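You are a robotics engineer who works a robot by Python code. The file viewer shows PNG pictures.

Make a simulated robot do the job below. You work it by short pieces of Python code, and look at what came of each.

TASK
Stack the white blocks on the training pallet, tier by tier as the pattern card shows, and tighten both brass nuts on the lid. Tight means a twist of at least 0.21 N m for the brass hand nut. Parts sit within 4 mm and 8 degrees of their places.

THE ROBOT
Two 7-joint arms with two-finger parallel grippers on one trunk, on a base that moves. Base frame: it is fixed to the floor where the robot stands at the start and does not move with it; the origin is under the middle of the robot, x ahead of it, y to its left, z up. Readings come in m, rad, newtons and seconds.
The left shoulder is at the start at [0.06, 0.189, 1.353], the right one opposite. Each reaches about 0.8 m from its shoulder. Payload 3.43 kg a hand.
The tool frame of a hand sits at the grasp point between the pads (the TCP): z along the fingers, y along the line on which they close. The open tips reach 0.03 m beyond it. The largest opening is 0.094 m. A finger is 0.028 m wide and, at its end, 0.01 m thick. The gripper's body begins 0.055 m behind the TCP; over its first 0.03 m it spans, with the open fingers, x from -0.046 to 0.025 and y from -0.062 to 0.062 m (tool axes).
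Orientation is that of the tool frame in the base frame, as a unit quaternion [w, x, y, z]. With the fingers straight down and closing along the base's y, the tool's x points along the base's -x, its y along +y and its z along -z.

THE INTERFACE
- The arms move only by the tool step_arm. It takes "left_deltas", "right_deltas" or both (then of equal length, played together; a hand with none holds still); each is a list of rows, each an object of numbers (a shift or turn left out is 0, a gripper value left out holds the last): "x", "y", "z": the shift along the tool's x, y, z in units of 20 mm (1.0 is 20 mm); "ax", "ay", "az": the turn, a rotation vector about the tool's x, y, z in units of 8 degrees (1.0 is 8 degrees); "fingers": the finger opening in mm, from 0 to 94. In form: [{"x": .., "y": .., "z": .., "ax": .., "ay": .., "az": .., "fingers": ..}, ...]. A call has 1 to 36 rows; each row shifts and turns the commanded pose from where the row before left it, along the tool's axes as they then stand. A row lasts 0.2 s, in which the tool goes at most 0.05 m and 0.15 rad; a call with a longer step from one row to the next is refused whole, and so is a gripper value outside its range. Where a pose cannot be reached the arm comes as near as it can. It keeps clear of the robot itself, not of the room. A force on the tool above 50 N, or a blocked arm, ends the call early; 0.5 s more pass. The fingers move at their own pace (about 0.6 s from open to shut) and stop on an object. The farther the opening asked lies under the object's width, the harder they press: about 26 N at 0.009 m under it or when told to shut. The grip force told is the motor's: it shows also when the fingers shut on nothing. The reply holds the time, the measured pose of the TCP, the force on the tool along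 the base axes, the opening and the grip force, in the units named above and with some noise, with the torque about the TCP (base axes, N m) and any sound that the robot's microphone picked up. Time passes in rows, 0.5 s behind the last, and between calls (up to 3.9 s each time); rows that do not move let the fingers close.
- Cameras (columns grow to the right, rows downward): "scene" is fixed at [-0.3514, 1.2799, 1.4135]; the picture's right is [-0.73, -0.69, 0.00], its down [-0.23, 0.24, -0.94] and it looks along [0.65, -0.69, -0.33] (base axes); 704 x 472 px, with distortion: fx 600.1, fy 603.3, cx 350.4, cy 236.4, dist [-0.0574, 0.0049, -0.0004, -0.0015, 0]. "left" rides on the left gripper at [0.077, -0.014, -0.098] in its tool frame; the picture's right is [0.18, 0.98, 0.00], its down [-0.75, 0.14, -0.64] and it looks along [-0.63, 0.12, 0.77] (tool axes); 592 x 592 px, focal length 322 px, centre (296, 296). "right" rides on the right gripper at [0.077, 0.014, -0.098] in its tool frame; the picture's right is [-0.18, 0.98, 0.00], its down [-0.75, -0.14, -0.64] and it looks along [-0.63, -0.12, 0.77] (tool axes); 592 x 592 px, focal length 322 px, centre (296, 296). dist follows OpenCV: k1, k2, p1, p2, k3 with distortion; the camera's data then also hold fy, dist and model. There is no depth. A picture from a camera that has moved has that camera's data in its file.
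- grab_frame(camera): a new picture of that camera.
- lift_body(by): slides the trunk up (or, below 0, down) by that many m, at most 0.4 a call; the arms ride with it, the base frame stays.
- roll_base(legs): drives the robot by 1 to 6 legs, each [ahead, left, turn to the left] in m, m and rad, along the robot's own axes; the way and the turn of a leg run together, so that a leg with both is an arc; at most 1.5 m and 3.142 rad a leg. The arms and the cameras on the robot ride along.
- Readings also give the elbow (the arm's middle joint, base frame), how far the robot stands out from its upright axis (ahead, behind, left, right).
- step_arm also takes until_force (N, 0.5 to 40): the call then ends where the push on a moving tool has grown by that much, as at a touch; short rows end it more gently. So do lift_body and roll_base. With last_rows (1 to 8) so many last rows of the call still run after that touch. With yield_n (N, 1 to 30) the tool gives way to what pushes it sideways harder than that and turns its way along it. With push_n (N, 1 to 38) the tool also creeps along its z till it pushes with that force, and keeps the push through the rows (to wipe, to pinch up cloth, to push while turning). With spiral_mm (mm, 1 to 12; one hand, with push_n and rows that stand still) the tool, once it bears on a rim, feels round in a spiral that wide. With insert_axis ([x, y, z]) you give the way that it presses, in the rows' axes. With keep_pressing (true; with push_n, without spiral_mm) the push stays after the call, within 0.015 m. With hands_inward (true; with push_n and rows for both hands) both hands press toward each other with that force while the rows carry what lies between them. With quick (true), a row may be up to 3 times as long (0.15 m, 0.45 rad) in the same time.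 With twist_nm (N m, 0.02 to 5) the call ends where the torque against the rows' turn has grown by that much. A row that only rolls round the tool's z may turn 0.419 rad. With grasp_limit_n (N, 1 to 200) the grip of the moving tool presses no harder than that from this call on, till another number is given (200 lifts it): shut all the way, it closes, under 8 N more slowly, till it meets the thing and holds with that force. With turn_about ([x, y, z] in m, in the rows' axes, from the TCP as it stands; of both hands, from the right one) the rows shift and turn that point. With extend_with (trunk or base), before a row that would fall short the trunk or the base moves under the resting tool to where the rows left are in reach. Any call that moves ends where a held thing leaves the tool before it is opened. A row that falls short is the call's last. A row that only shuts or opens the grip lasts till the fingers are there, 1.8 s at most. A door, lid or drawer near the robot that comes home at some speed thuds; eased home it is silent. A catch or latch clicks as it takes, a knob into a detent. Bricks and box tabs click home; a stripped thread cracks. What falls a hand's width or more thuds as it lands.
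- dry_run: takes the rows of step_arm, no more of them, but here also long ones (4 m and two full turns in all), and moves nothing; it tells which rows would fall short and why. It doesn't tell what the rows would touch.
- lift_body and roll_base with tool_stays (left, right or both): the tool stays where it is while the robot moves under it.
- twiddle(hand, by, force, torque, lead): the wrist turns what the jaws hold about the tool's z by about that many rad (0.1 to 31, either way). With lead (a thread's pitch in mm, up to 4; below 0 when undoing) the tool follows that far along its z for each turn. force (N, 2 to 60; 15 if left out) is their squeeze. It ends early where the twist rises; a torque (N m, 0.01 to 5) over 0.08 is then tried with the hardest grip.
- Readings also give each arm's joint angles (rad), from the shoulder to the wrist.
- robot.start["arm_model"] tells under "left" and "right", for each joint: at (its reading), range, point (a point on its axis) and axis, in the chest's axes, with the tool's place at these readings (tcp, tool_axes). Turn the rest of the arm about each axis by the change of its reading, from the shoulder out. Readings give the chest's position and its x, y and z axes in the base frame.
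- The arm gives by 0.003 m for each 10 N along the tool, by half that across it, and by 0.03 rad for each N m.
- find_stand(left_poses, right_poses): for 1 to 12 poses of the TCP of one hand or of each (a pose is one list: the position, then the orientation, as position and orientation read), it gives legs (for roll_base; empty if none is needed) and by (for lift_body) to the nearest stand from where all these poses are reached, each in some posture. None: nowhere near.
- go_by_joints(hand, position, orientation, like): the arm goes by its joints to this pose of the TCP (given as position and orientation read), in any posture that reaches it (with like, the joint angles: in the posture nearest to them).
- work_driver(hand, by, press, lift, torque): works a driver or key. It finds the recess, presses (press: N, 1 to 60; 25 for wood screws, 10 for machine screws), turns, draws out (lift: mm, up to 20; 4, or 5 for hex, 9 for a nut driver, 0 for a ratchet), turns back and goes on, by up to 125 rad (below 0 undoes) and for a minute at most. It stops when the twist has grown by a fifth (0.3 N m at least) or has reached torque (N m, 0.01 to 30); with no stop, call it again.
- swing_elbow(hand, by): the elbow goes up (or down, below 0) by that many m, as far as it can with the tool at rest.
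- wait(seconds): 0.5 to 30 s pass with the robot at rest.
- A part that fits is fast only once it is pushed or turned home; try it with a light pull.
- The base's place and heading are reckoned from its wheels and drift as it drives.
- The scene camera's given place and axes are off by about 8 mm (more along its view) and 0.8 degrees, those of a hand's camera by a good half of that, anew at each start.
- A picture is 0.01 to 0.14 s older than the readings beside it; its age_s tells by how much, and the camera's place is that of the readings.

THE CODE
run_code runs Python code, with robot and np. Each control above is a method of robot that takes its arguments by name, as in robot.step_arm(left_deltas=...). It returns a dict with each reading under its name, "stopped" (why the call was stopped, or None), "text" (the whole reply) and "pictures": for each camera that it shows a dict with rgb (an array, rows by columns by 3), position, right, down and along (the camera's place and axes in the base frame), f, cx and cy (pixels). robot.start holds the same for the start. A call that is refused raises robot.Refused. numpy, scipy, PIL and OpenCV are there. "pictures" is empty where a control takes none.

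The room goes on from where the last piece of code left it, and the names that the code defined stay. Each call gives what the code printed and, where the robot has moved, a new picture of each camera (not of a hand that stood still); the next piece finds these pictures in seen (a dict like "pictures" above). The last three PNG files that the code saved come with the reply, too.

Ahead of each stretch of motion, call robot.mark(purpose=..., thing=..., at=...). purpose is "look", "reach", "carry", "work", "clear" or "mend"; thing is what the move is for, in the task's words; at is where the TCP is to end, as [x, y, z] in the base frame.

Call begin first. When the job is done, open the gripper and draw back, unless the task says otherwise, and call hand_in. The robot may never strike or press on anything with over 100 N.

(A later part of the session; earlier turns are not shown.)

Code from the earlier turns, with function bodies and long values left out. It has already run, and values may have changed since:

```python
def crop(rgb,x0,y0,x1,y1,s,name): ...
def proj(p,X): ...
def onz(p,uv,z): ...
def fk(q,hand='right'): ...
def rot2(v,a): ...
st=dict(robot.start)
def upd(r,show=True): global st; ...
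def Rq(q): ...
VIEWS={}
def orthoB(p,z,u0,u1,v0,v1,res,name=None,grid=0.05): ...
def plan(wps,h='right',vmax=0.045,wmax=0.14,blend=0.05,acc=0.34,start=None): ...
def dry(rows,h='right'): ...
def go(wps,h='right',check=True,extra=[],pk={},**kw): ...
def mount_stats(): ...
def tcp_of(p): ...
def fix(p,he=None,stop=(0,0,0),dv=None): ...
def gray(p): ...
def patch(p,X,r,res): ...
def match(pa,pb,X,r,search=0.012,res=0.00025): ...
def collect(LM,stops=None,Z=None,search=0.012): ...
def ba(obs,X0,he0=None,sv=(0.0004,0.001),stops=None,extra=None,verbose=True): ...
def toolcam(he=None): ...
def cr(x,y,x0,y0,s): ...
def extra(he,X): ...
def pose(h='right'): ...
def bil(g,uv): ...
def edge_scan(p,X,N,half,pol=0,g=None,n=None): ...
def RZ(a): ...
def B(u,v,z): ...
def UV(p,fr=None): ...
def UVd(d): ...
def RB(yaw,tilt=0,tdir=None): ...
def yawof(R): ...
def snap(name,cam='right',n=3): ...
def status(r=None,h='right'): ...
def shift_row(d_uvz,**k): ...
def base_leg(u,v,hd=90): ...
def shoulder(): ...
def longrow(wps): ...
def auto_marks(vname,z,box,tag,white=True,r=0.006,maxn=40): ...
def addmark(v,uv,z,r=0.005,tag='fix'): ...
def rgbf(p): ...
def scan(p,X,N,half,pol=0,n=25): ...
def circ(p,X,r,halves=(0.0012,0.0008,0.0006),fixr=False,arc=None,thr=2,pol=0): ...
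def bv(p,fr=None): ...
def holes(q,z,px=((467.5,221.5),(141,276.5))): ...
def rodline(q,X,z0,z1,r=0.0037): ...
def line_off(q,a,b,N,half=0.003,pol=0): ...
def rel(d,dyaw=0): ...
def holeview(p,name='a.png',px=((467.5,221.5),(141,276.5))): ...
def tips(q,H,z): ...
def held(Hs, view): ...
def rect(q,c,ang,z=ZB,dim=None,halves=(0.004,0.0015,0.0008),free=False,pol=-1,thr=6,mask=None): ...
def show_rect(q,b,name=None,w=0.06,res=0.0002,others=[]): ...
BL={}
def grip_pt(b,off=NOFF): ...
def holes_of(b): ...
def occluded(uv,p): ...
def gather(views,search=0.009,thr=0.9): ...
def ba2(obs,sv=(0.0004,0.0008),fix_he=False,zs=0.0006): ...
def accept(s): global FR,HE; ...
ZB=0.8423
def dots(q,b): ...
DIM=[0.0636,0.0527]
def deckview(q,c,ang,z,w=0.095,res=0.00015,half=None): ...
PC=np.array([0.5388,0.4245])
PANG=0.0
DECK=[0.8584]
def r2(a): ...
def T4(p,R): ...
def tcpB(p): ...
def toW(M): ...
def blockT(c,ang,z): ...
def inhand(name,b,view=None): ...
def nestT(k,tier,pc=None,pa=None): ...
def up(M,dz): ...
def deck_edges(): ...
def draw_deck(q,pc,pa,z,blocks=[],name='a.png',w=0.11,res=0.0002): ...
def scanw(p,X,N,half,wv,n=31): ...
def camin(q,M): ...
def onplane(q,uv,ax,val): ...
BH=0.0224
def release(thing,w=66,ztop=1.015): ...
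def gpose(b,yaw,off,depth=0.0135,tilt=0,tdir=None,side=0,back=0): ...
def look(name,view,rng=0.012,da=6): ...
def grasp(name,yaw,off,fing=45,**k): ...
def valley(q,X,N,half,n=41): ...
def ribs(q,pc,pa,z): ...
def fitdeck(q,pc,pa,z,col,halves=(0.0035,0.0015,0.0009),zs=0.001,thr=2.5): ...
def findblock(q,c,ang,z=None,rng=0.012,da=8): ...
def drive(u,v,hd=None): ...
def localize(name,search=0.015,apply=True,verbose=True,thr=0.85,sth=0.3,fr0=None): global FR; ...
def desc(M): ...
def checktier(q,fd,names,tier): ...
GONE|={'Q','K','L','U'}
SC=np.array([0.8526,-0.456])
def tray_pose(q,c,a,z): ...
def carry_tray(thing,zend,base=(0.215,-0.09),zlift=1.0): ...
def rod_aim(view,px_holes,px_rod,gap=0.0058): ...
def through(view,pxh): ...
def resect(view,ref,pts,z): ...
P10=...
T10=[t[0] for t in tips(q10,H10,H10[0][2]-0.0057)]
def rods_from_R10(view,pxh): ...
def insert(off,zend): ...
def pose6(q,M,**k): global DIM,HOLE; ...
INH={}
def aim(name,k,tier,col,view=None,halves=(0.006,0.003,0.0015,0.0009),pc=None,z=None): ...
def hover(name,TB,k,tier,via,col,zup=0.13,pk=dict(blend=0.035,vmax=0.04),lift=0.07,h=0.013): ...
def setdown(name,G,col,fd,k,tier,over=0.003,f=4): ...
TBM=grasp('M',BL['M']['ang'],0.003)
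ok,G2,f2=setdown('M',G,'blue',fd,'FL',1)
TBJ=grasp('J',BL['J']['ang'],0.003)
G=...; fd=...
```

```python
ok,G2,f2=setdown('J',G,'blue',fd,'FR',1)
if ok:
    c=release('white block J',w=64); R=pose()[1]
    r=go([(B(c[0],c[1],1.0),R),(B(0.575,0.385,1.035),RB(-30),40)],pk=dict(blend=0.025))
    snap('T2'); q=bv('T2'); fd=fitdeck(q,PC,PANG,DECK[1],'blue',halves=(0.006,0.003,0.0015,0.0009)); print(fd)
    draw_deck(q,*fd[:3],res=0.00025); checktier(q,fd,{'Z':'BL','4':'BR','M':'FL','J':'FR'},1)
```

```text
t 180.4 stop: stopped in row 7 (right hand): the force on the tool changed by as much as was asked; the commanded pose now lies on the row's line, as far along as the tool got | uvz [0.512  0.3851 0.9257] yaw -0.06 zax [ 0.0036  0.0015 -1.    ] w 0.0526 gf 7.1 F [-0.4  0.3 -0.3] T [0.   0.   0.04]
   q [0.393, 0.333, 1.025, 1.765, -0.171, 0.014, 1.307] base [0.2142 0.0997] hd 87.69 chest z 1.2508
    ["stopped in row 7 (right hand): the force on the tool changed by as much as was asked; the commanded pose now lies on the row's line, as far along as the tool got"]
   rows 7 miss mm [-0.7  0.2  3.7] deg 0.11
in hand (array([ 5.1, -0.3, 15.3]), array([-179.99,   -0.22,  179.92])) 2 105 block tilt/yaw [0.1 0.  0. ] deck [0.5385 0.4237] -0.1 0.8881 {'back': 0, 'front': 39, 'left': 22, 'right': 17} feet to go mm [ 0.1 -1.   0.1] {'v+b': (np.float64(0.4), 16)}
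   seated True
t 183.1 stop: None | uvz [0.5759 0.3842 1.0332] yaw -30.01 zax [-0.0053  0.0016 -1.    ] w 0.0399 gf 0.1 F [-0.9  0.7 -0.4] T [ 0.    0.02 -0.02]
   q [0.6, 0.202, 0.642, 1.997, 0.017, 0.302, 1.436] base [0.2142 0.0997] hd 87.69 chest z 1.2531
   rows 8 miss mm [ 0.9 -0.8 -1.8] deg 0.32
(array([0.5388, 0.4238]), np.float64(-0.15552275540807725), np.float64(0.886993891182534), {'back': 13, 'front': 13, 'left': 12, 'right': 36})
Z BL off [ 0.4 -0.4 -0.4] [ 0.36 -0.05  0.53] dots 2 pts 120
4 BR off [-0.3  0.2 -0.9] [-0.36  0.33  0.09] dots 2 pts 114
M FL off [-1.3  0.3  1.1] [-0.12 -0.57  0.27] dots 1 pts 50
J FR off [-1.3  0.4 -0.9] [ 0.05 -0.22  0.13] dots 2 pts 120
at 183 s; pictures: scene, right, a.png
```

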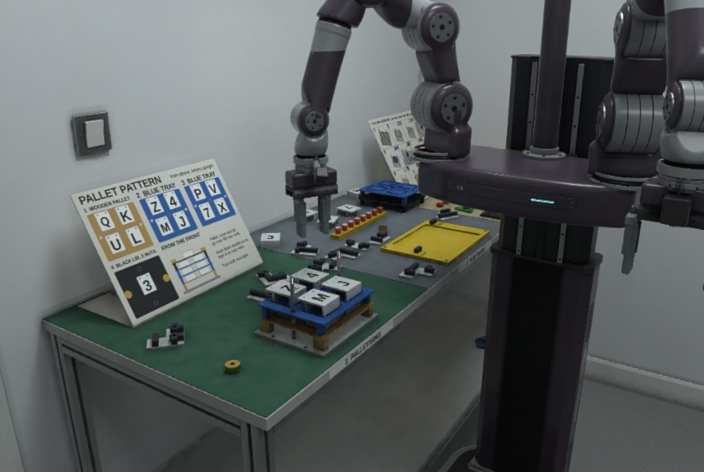

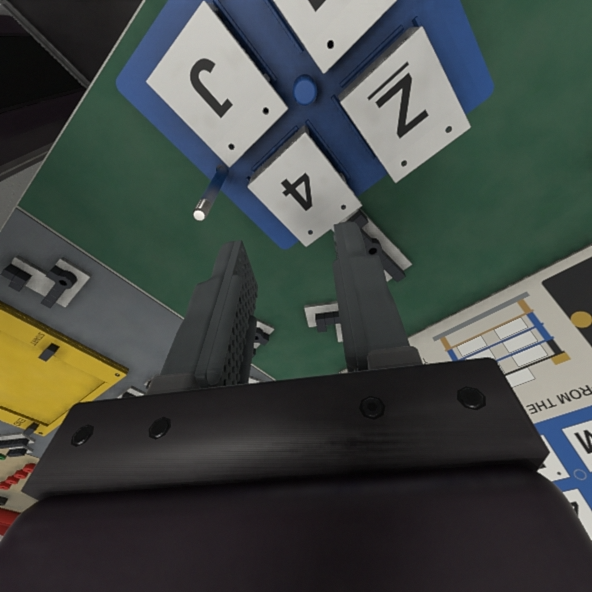

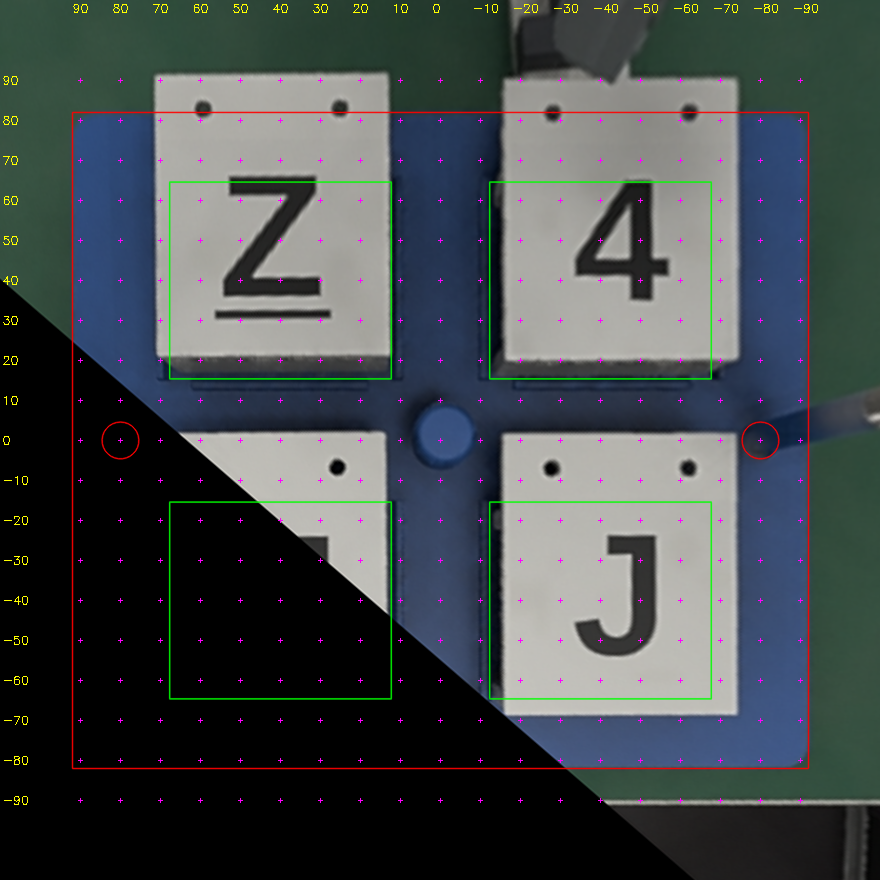

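```python
GONE|={'Z','4','M','J'}
robot.mark(purpose='reach',thing='second blue tray',at=list(B(*SC,0.915)))
r=drive(0.213,-0.27,88)
snap('A5'); localize('A5')
if not r['stopped']:
    r=go([(B(0.76,-0.27,1.01),RB(-70)),(B(SC[0],SC[1]+0.005,0.975),RB(-90))],pk=dict(blend=0.1))
    snap('S3'); q=bv('S3'); fd=fitdeck(q,SC,-90,0.878,'blue',halves=(0.008,0.004,0.0015,0.0009),zs=0.003); print(fd)
    c,a,Hh,i=tray_pose(q,fd[0],-90,fd[2]); print(c,a,i); draw_deck(q,c[:2],a,c[2],res=0.00025)
```

```text
t 185.9 stop: None | uvz [0.5712 0.0141 1.0348] yaw -29.46 zax [-0.0038  0.0017 -1.    ] w 0.0399 gf 0.1 F [0.3 0.4 0.6] T [ 0.01 -0.02 -0.01]
   q [0.597, 0.201, 0.641, 1.997, 0.014, 0.304, 1.44] base [ 0.2139 -0.2738] hd 88.20 chest z 1.2511
loc A5 n 30 / 38 rms mm 1.19 dth -0.32 shift mm [-0.9 -7.5] span [0.49 0.72]
t 189.9 stop: None | uvz [ 0.8541 -0.447   0.9756] yaw -89.83 zax [-0.0049 -0.0014 -1.    ] w 0.0399 gf 0.1 F [ 0.4 -0.3 -0.3] T [-0.03 -0.03  0.02]
   q [2.025, 0.976, 0.314, 1.086, -0.005, 0.768, 1.091] base [ 0.2161 -0.2687] hd 88.52 chest z 1.2529
   rows 15 miss mm [1.5 4.  0.6] deg 0.34
(array([ 0.8539, -0.4522]), np.float64(-90.18067439086562), np.float64(0.8781805214220686), {'back': 18, 'front': 42, 'left': 38, 'right': 32})
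[ 0.8539 -0.4525  0.8779] -90.22772496074099 [(np.float64(4.56), 0.04, 60), (np.float64(4.69), 0.06, 57)]
at 190 s; pictures: scene, right, left, a.png
```

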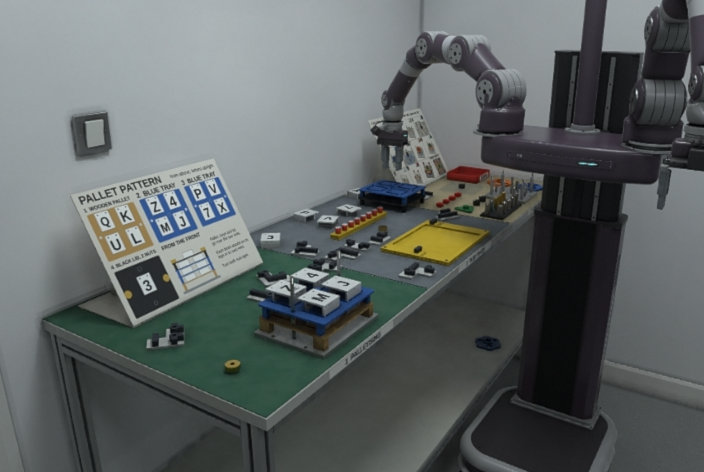

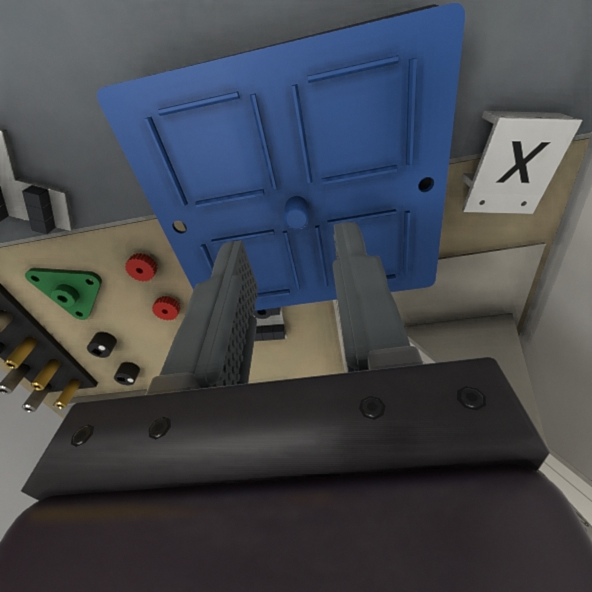

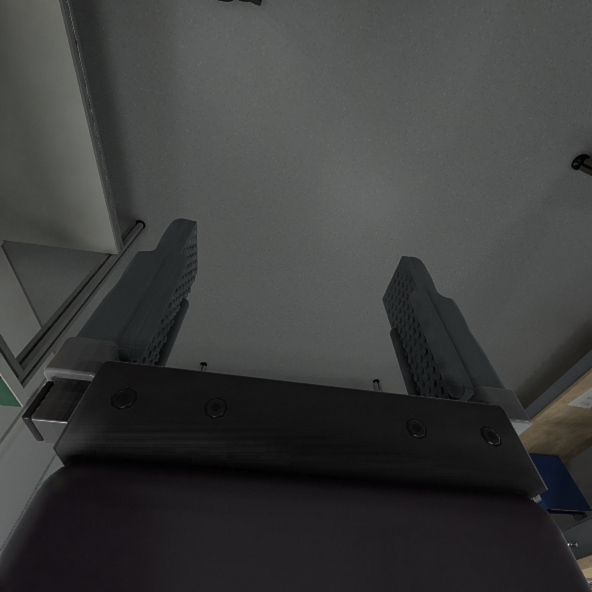

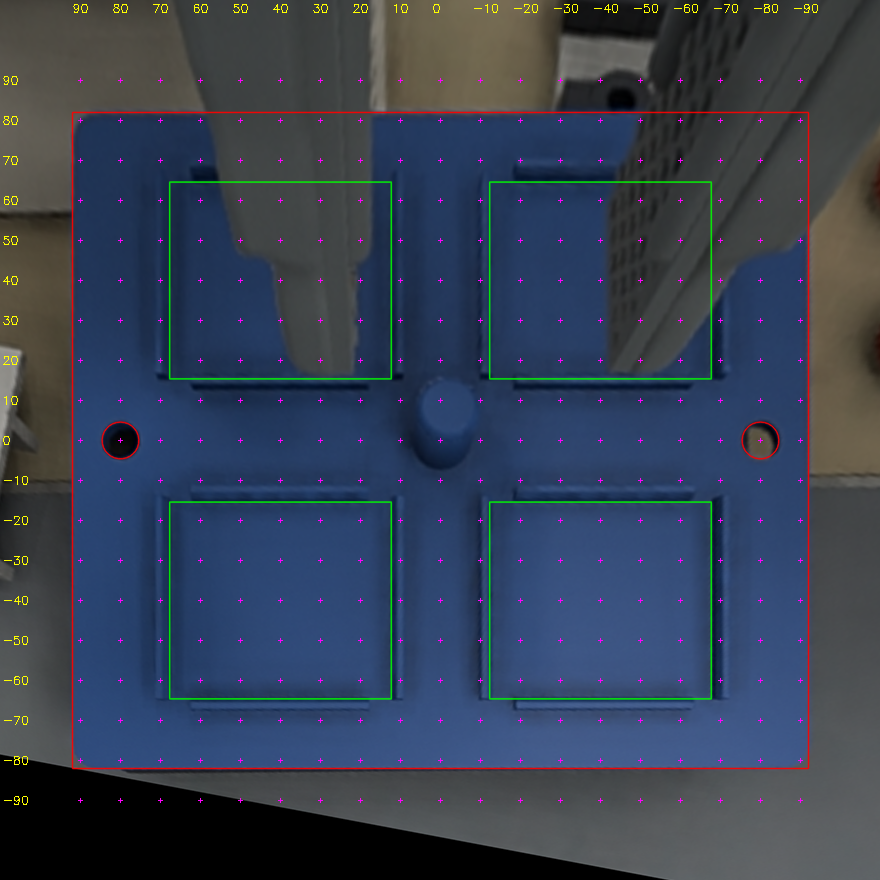

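```python
BL['X']=findblock(q,BL['X']['c']+[0,0.004],-102); print(BL['X'])
r=go([(B(c[0],c[1],c[2]+0.062),RB(a)),(B(c[0],c[1],c[2]+0.0365),RB(a))],pk=dict(vmax=0.02,blend=0.012),extra=[{},{'fingers':24},{'fingers':0},{}],grasp_limit_n=200)
snap('T3g'); q=bv('T3g'); c2,a2,Hh,i=tray_pose(q,c[:2],a,c[2]); print(c2,a2,i,held(Hh,'T3g'))
if 0.012<st['right_gripper_width']<0.017:
    r=carry_tray('second blue tray',0.954,zlift=0.98)
    snap('T3a'); localize('T3a')
    crop(VIEWS['T3a']['rgb'],432,120,592,300,5,'a.png')
```

```text
{'c': array([ 1.0069, -0.4697]), 'ang': np.float64(-102.04198422169074), 'dim': array([0.0636, 0.0527]), 'n': array([22, 22, 22, 22]), 'err': 0.12796653087508897, 'z': 0.8423, 'score': 88, 'dots': 2}
t 192.8 stop: None | uvz [ 0.8528 -0.4536  0.9143] yaw -90.41 zax [ 0.0004  0.0011 -1.    ] w 0.0142 gf 25.9 F [-0.8 -0.3  0. ] T [-0.04  0.1  -0.01]
   q [2.039, 1.141, 0.312, 0.979, 0.003, 0.707, 1.08] base [ 0.2161 -0.2687] hd 88.52 chest z 1.2529
    ['right_mean force: [0.02, -0.29, -0.17]']
   rows 10 miss mm [-1.1 -1.1 -0. ] deg 0.19
[ 0.8537 -0.4532  0.8767] -91.00775749529164 [(np.float64(4.7), 0.04, 60), (np.float64(4.41), 0.04, 30)] [array([-0.0005,  0.0808,  0.0377]), array([ 0.0012, -0.0792,  0.0377])]
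t 198.6 stop: None | uvz [0.5403 0.1967 1.0232] yaw -0.17 zax [ 0.0055 -0.0043 -1.    ] w 0.0142 gf 26.3 F [-0.6 -0.1 -0.7] T [ 0.02  0.02 -0.01]
   q [0.288, 0.597, 0.473, 1.463, -0.01, 0.609, 1.265] base [ 0.2161 -0.2687] hd 88.52 chest z 1.253
   rows 24 miss mm [ 0.5 -1.1 -1.8] deg 0.44
t 200.8 stop: None | uvz [0.537  0.3771 1.0227] yaw -0.14 zax [ 0.0063 -0.0016 -1.    ] w 0.0142 gf 26.3 F [ 0.1  0.2 -0.8] T [-0.02  0.02 -0.03]
   q [0.29, 0.593, 0.475, 1.466, -0.01, 0.607, 1.265] base [ 0.2173 -0.0825] hd 88.35 chest z 1.2513
loc T3a n 13 / 20 rms mm 0.81 dth 0.05 shift mm [-1.1  1.9] span [0.26 0.17]
at 201 s; pictures: scene, right, left, a.png
```

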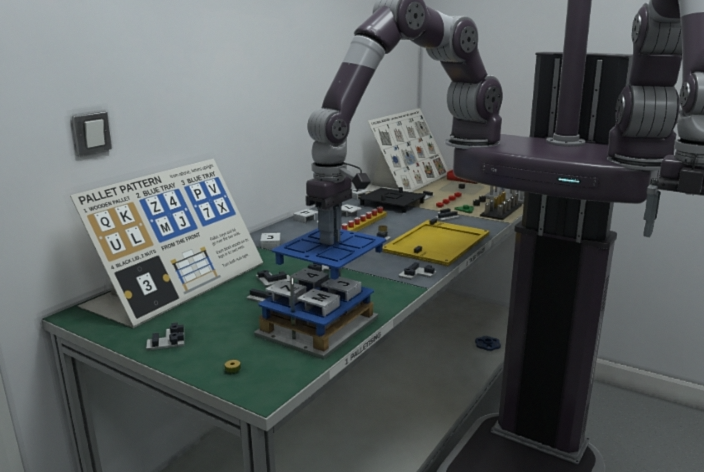

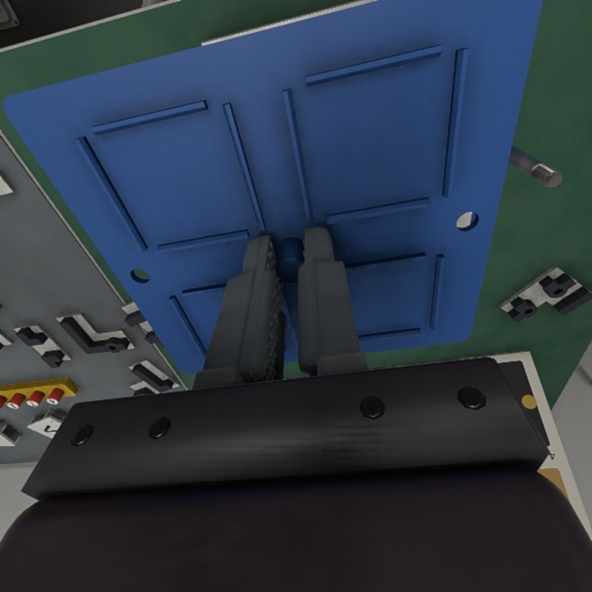

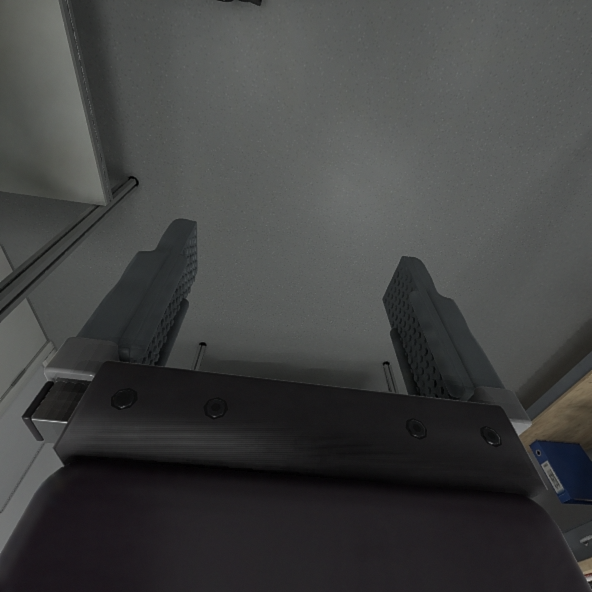

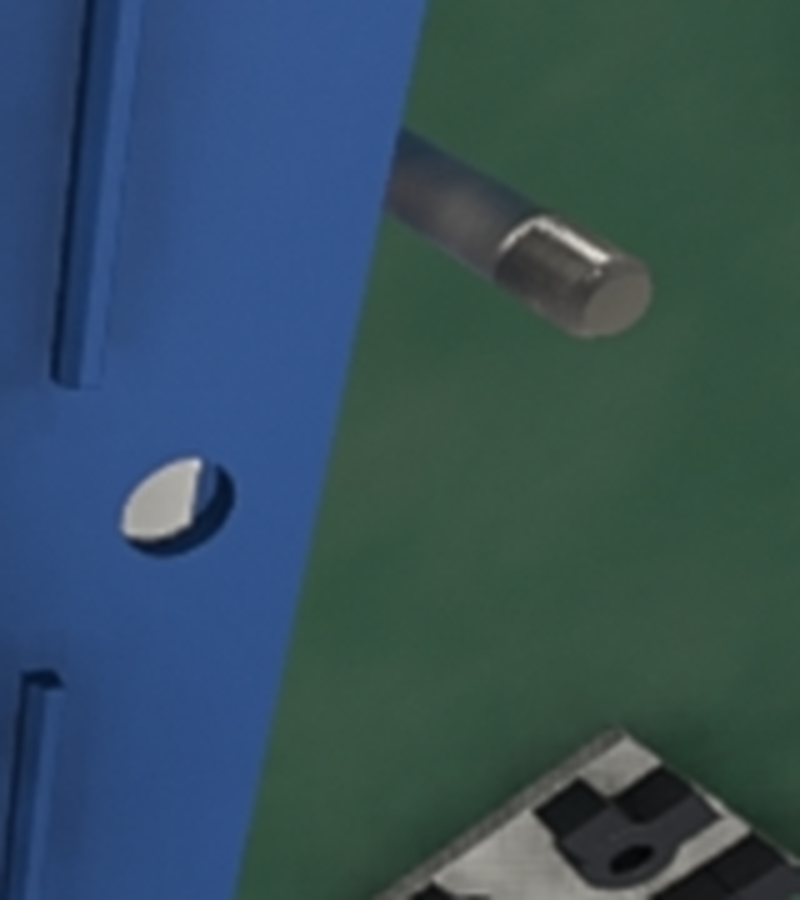

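```python
P10=[p for p in P10 if p[0] not in [(540,73),(566,20),(14,177),(3,172)]]
def rod_aim2(view,pxh,px_rod,gap=0.0055,zh=0.134):
    q=resect(view,'R10',[p[0] for p in P10],[p[1] for p in P10]); Hh,i=holes(q,q['position'][2]-zh,pxh)
    t=circ(q,onz(q,px_rod,T10[0][2]),0.00305,halves=(0.001,0.0006,0.0005),fixr=True); print('rod seen',t[0],'expected',T10[0],t[2:],'holes',Hh,[(round(x[1]*1000,2),x[3]) for x in i])
    corr=(t[0]-T10[0])*0.5
    off=[tt+corr-h for tt,h in zip(T10,Hh)]; d=(off[0]+off[1])/2+[0,0,gap]; da=-np.degrees((off[0][0]-off[1][0])/0.16)
    print('shift',d,'turn',da); return d,da,[proj(q,h)[0] for h in Hh]
d,da,pxh=rod_aim2('T3a',((467.5,221),(140,275.5)),cr(617,305,432,120,5))
r=go([rel(d,da)],pk=dict(vmax=0.02),extra=[{}])
snap('T3b'); holeview(VIEWS['T3b'],px=pxh); off=rods_from_R10('T3b',pxh)
```

```text
resect n 13 med px 0.07 dpos [-1.4 -0.7 -2.2] drot [-0.09 -0.2   0.06] sd [0.56 0.62 0.5 ]
rod seen [0.5369 0.5033 0.9614] expected [0.5381 0.5043 0.9614] (0.09911612710002593, 56) holes [array([0.537 , 0.4541, 0.985 ]), array([0.5374, 0.2941, 0.985 ])] [(np.float64(4.75), 57), (np.float64(4.65), 60)]
shift [ 0.0005  0.0498 -0.0181] turn -0.027870615692808725
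t 202.5 stop: None | uvz [0.5393 0.4271 1.0044] yaw -0.18 zax [ 0.0054 -0.0036 -1.    ] w 0.0142 gf 25.9 F [-0.3 -0.6 -1.8] T [ 0.02 -0.02  0.01]
   q [0.257, 0.789, 0.391, 1.251, -0.009, 0.709, 1.297] base [ 0.2182 -0.0842] hd 88.29 chest z 1.2513
   rows 6 miss mm [ 0.4  2.  -0.1] deg 0.13
resect n 20 med px 0.09 dpos [-1.5 -4.3 -0.5] drot [ 0.09 -0.18  0.03] sd [0.37 0.36 0.3 ]
tip - hole mm [array([ 0.2401,  1.5885, -6.9886]), array([ 0.467 ,  1.6606, -6.9886])]
seen [array([0.24, 1.59]), array([0.47, 1.66])]
at 202 s; pictures: scene, right, a.png
```

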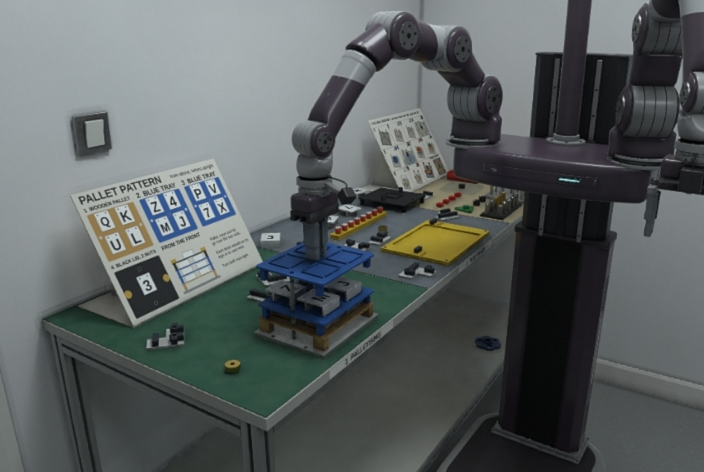

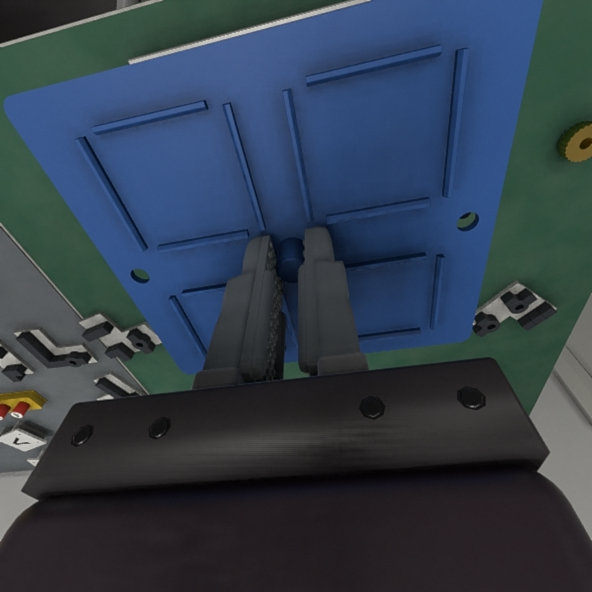

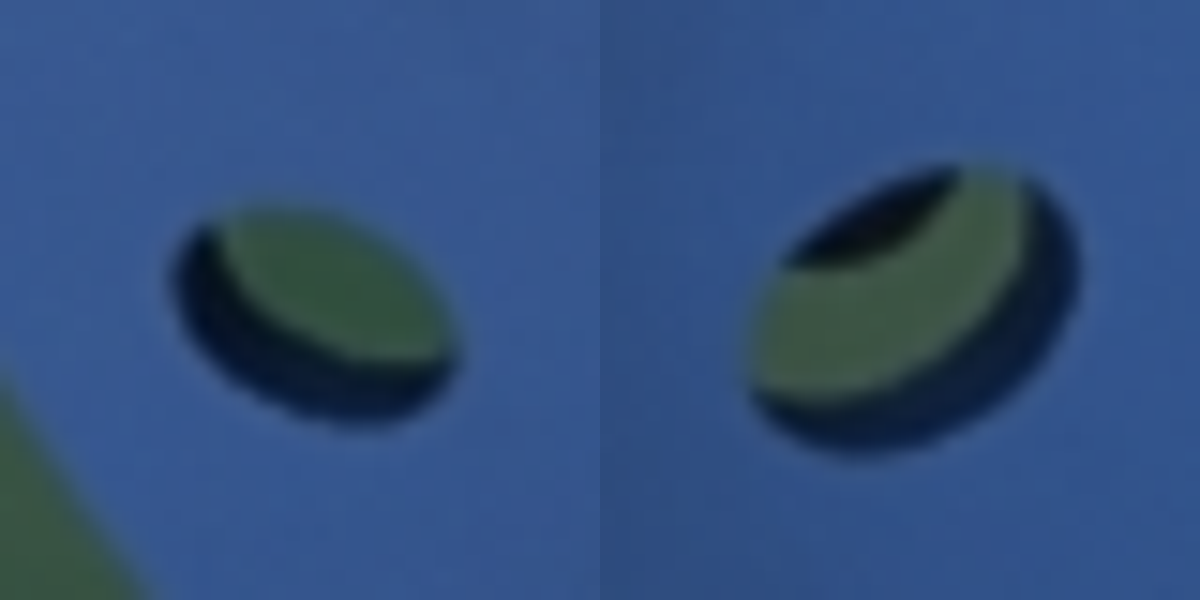

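```python
def tip_search(q,h,z):
    d=h[:2]-q['position'][:2]; a=np.degrees(np.arctan2(d[1],d[0])); best=None
    for du in np.arange(-3,3.1,1):
        for dv in np.arange(-3,3.1,1):
            X,r,e,n=circ(q,[h[0]+du/1000,h[1]+dv/1000,z],0.00305,halves=(0.0008,0.0005,0.0004),fixr=True,arc=(a-50,a+30),pol=1,thr=5)
            if n>=30 and (best is None or e<best[1]): best=(((X-h)[:2]*1000).round(2),round(e,3),n)
    return best
for v,px in [('R10',((467.5,221.5),(141,276.5))),('T2b',((466.5,223),(142,276.5))),('T3b',pxh)]:
    q=bv(v); Hh,_=holes(q,q['position'][2]-0.134,px)
    print(v,[(dz,tip_search(q,Hh[0],Hh[0][2]-dz)) for dz in (0.0057,0.007)])
P10b=[p for p in P10 if p[0]!=(584,146)]
q=resect('T3b','R10',[p[0] for p in P10b],[p[1] for p in P10b]); Hh,_=holes(q,q['position'][2]-0.134,pxh); print([(t-h)*1000 for t,h in zip(T10,Hh)])
qr=bv('R10')
for uv,zz in P10:
    P=onz(qr,uv,zz); Y,sc=match(qr,q,P,0.007,0.009,res=0.0003)
    if Y is not None: print(uv,round(sc,2),((Y-P)[:2]*1000).round(1),end='; ')
print(); print(line_off(q,[0.4273,0.2,0.82],[0.4273,0.4,0.82],[1,0,0],half=0.005,pol=1),line_off(qr,[0.4273,0.2,0.82],[0.4273,0.4,0.82],[1,0,0],half=0.005,pol=1))
```

```text
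R10 [(0.0057, (array([-0.33, -0.1 ]), 0.026, 40)), (0.007, (array([0.42, 0.49]), 0.018, 40))]
T2b [(0.0057, (array([-2.13,  0.53]), 0.021, 35)), (0.007, (array([-1.38,  1.15]), 0.028, 39))]
T3b [(0.0057, (array([-1.66,  0.27]), 0.021, 40)), (0.007, (array([-0.88,  0.86]), 0.019, 40))]
resect n 19 med px 0.08 dpos [-1.3 -4.1 -0.4] drot [ 0.08 -0.15  0.  ] sd [0.37 0.34 0.3 ]
[array([ 0.0401,  1.4302, -7.0413]), array([ 0.306 ,  1.5023, -7.0413])]
(584, 146) 0.91 [ 0.2 -1.5]; (485, 325) 0.99 [ 0.1 -0. ]; (517, 301) 0.98 [0.2 0.2]; (517, 284) 0.99 [-0.1  0.1]; (555, 312) 0.98 [-0.4 -0.2]; (532, 325) 1.0 [-8.7  8.1]; (472, 318) 0.94 [ 1.1 -0.4]; (78, 321) 0.99 [0.3 0.1]; (140, 344) 0.98 [-0.  0.]; (160, 347) 0.97 [ 0.3 -1.6]; (74, 361) 0.98 [0.  0.1]; (15, 335) 0.99 [ 0.  -0.1]; (92, 365) 0.99 [-0.1  0.4]; (12, 374) 1.0 [-0.2  0.2]; (19, 445) 0.92 [-0.   0.1]; (15, 417) 0.99 [-0.3 -0.1]; (91, 383) 0.99 [ 0.3 -0.3]; (100, 331) 0.98 [-0.  -0.3]; (117, 353) 0.99 [-0.1  0. ]; (30, 335) 1.0 [-0.2  0.1]; 
(array([0.4273, 0.2   , 0.82  ]), array([0.4266, 0.4   , 0.82  ]), np.float64(0.0230317153429925)) (array([0.4271, 0.2   , 0.82  ]), array([0.4267, 0.4   , 0.82  ]), np.float64(0.01924594412279895))
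at 202 s; pictures: none, as the robot has not moved
```

```python
r=insert([np.array([-0.5,1.2,0]),np.array([-0.3,1.2,0])],0.9535)
snap('T3c')
```

```text
t 205.6 stop: None | uvz [0.5401 0.4258 0.9537] yaw -0.20 zax [ 0.0054 -0.0023 -1.    ] w 0.0142 gf 26.4 F [-1.2 -1.3  7.4] T [-0.02  0.1   0.06]
   q [0.26, 0.915, 0.408, 1.18, -0.007, 0.639, 1.292] base [ 0.2182 -0.0842] hd 88.29 chest z 1.2528
   rows 15 miss mm [ 1.1 -2.5  4.2] deg 0.12
at 206 s; pictures: scene, right
```

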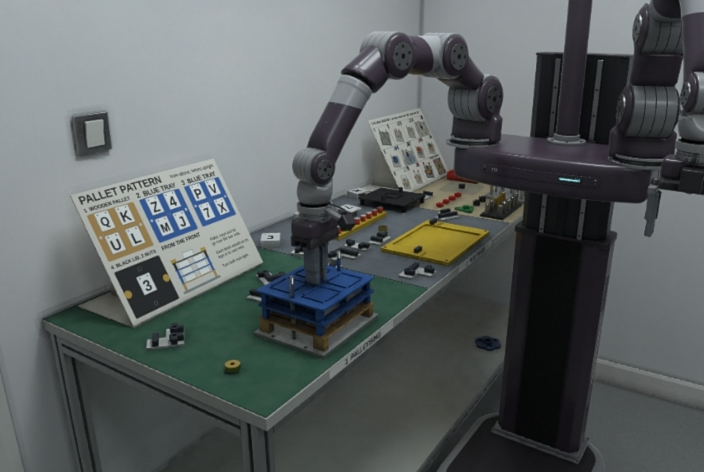

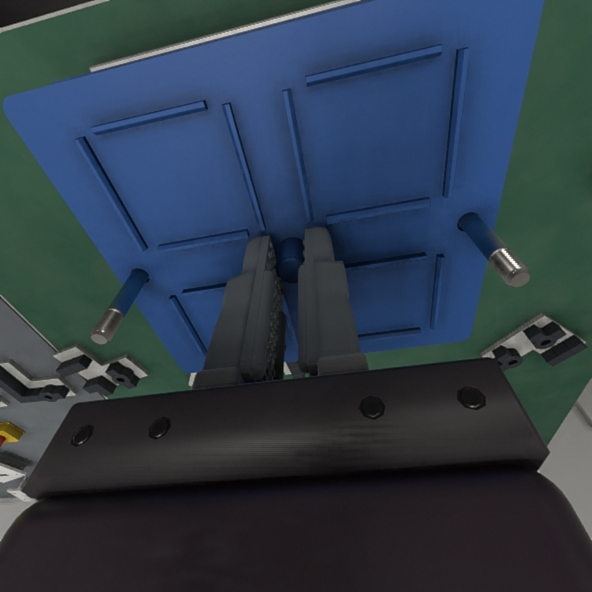

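```python
DECK.append(0.917)
c=UV(pose()[0]); robot.mark(purpose='clear',thing='second blue tray',at=list(B(c[0],c[1],1.02)))
upd(robot.step_arm(right_deltas=[{'z':-0.11},{'fingers':40}]),False)
BL['P']=dict(c=np.array([1.003,-0.151]),ang=-97.0,z=ZB,dim=np.array(DIM))
kp=dict(tilt=16,depth=0.0125)
P,RP=gpose(BL['P'],-7,0,back=0.06,**kp); Pg,_=gpose(BL['P'],-7,0,**kp)
print(dry(longrow([(B(0.54,0.42,1.02),RB(0)),(B(0.8,0.05,1.0),RB(-5,8)),(P,RP),(Pg,RP)])))
robot.mark(purpose='reach',thing='white block P',at=list(Pg))
r=go([(B(c[0],c[1],1.025),RB(0),76),(B(0.72,0.18,1.02),RB(-3,4),76),(B(0.93,-0.12,0.97),RB(-7,14),76),(P,RP,76)],pk=dict(blend=0.04))
look('P','P1');
```

```text
every row is in reach
t 211.7 stop: None | uvz [ 0.9783 -0.1473  0.9153] yaw -6.91 zax [ 0.2723 -0.0348 -0.9616] w 0.0762 gf 0.1 F [ 0.8 -0.6  0.1] T [-0.02 -0.03  0.01]
   q [1.751, 1.246, 0.258, 0.845, 0.047, 0.513, -0.126] base [ 0.2182 -0.0842] hd 88.29 chest z 1.2524
   rows 21 miss mm [-2.9  1.1 -1.4] deg 0.15
P moved mm [1.9 2.2] {'c': array([ 1.0049, -0.1488]), 'ang': np.float64(-97.1977031521959), 'dim': array([0.0636, 0.0527]), 'n': array([22, 22, 22, 22]), 'err': 0.13532634907911878, 'z': 0.8423, 'score': 88, 'dots': 2}
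at 212 s; pictures: scene, right, a.png
```

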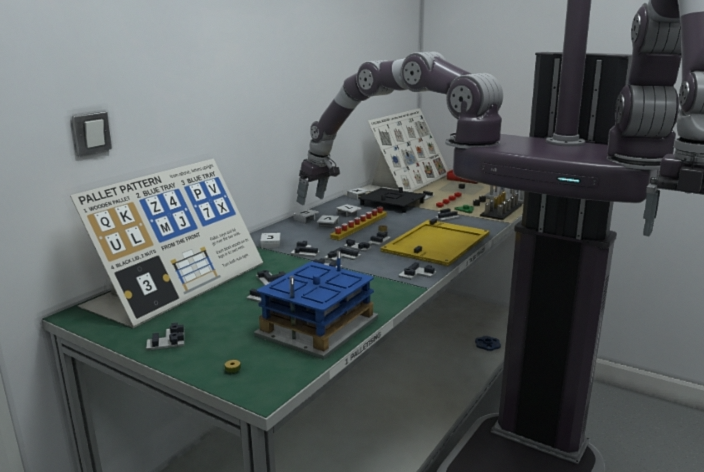

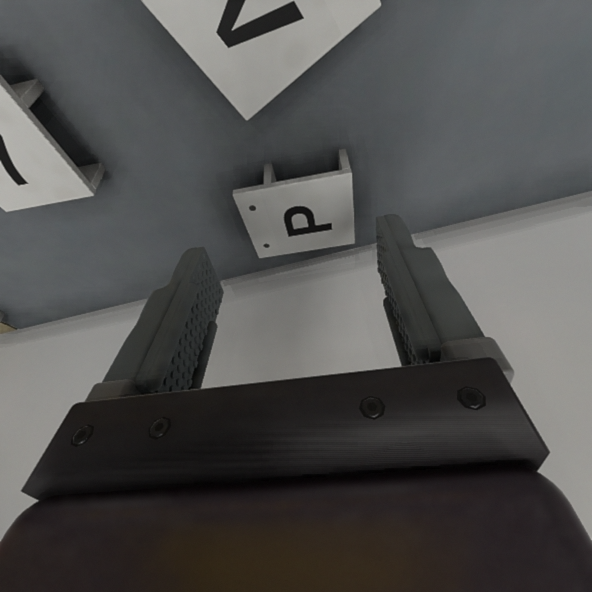

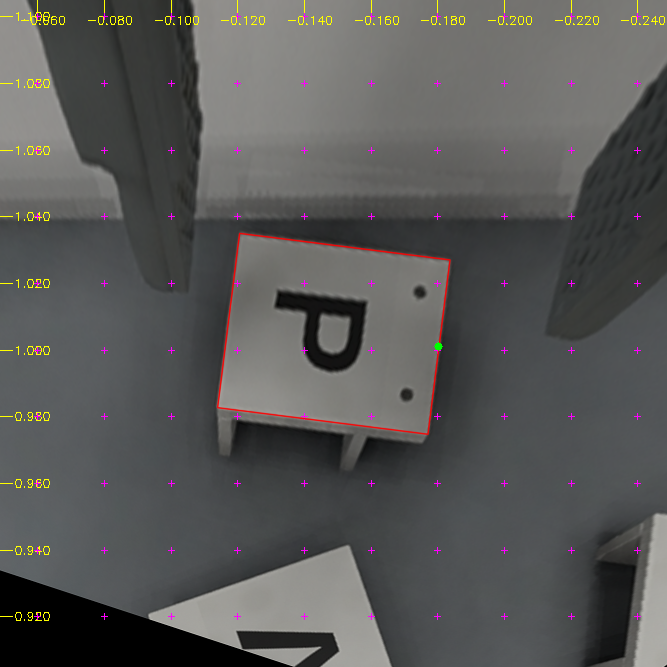

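```python
TBP=grasp('P',BL['P']['ang']+90,0,fing=56,**kp)
```

```text
t 215.6 stop: None | uvz [ 1.002  -0.1489  0.8598] yaw -7.43 zax [ 0.27   -0.0327 -0.9623] w 0.0638 gf 7.2 F [-0.4 -0.3 -0.9] T [0.   0.02 0.  ]
   q [1.744, 1.641, 0.054, 0.503, 0.037, 0.67, -0.098] base [ 0.2183 -0.0841] hd 88.29 chest z 1.2524
    ['right_mean force: [-0.14, -0.01, 0.29]']
   rows 8 miss mm [ 2.5 -0.7  0.8] deg 0.35
in hand [ 0.0003 -0.0009  0.0181] [17  1  0 22] 61 turned 0.2
at 216 s; pictures: scene, right
```

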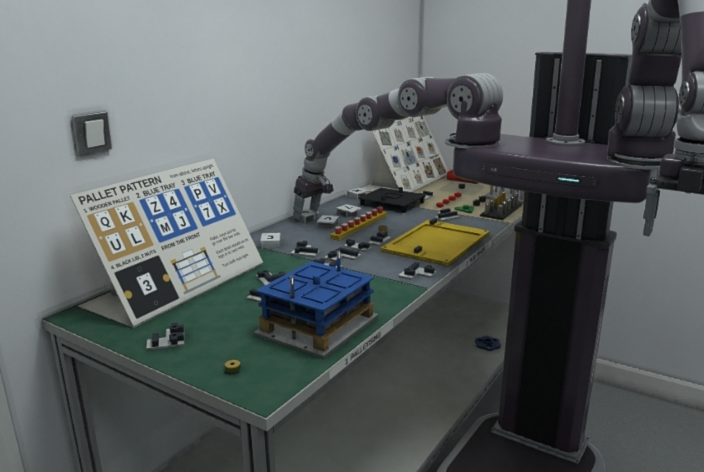

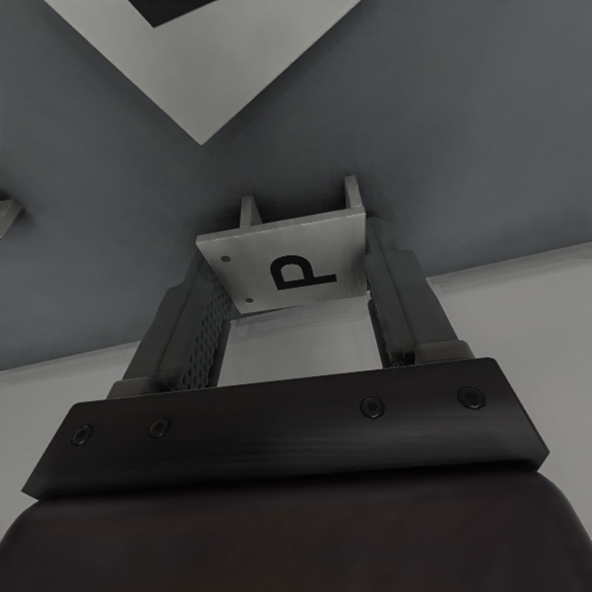

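```python
p,R=pose(); c=UV(p)
G,fd=hover('P',TBP,'BL',2,[(B(c[0]-0.02,c[1],c[2]+0.06),R),(B(0.80,0.08,1.01),RB(35,16)),(B(0.62,0.34,1.03),RB(80,16))],'blue',zup=0.07,lift=0,h=0.016)
```

```text
t 221.4 stop: None | uvz [0.5835 0.4578 0.9701] yaw 89.86 zax [ 0.0048  0.2723 -0.9622] w 0.0638 gf 7.9 F [-0.4  0.8  0.2] T [ 0.01 -0.01  0.01]
   q [0.361, 0.813, 0.529, 1.159, 0.264, 0.393, -0.62] base [ 0.2182 -0.0841] hd 88.29 chest z 1.2527
   rows 24 miss mm [-3.1 -2.1 -2.8] deg 0.47
in hand (array([ 0.7, -0.3, 17.4]), array([164.  ,   0.08, -90.21])) 2 91 block tilt/yaw [-0.2 -0.4  0. ] deck [0.5402 0.4267] 0.19 0.9189 {'back': 23, 'front': 17, 'left': 12, 'right': 0} feet to go mm [  4.7   5.1 -11.8] {'u-a': (np.float64(0.0), 27), 'u-b': (np.float64(-0.2), 50), 'v+a': (np.float64(0.3), 17), 'v+b': (np.float64(0.5), 47)}
at 221 s; pictures: scene, right, a.png
```

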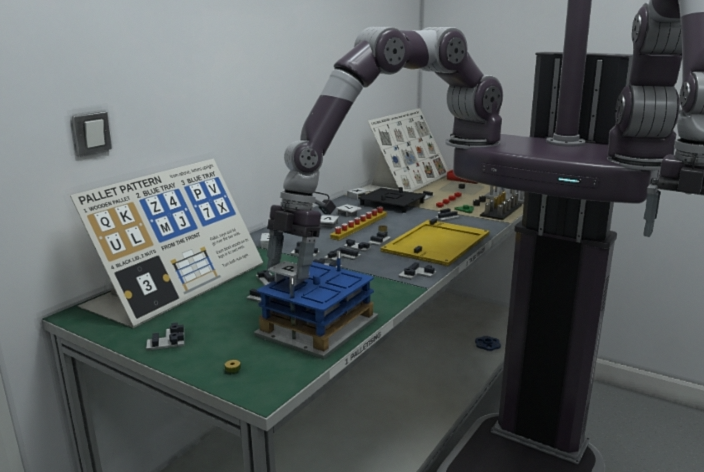

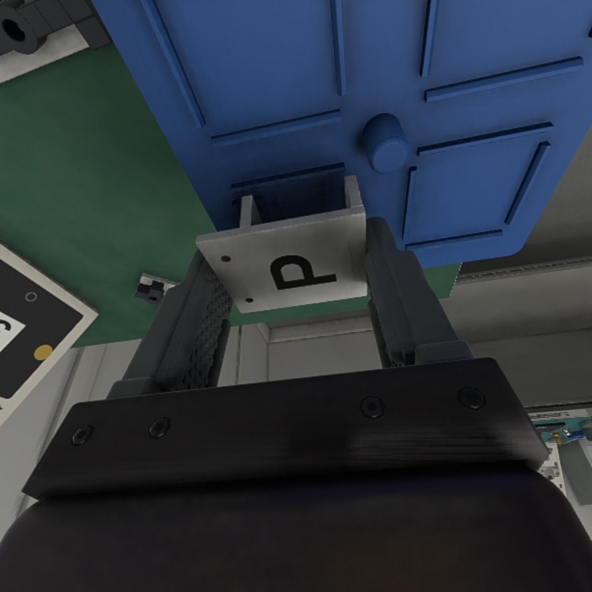

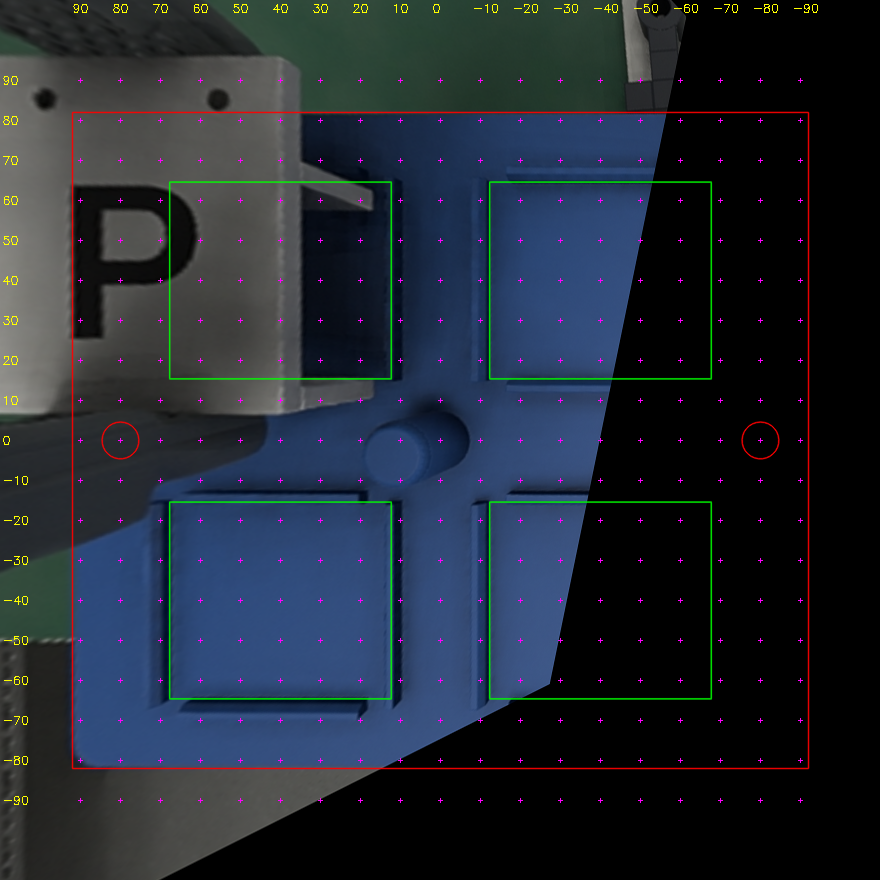

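```python
q=bv('Ph'); M=tcpB(VIEWS['Ph'])@INH['P']
print(proj(q,(M@np.array([[-0.0321,-0.0266,-BH,1],[0.0146,-0.0266,-BH,1]]).T).T[:,:3]))
crop(q['rgb'],220,160,380,230,8,'b.png')
DECK[2]=0.9175
ok,G2,f2=setdown('P',G,'blue',fd,'BL',2)
```

```text
[[355.2407 174.6268]
 [241.9803 196.5284]]
t 223.2 stop: stopped in row 7 (right hand): the force on the tool changed by as much as was asked; the commanded pose now lies on the row's line, as far along as the tool got | uvz [0.589  0.4637 0.9577] yaw 89.92 zax [ 0.0039  0.2716 -0.9624] w 0.0638 gf 7.4 F [-0.  -0.2  0.3] T [0.04 0.02 0.02]
   q [0.368, 0.871, 0.513, 1.11, 0.264, 0.401, -0.625] base [ 0.2182 -0.0841] hd 88.29 chest z 1.2527
    ["stopped in row 7 (right hand): the force on the tool changed by as much as was asked; the commanded pose now lies on the row's line, as far along as the tool got"]
   rows 7 miss mm [0.7 0.8 2.3] deg 0.11
in hand (array([ 0.7, -0.3, 17.4]), array([164.  ,   0.05, -90.12])) 2 96 block tilt/yaw [-0.2 -0.3  0. ] deck [0.5403 0.4269] 0.25 0.9184 {'back': 20, 'front': 10, 'left': 15, 'right': 0} feet to go mm [-0.7 -0.6  0.1] {'u-a': (np.float64(-0.1), 37), 'v+a': (np.float64(0.1), 23), 'v+b': (np.float64(0.2), 51)}
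   seated True
at 223 s; pictures: scene, right, b.png, a.png
```

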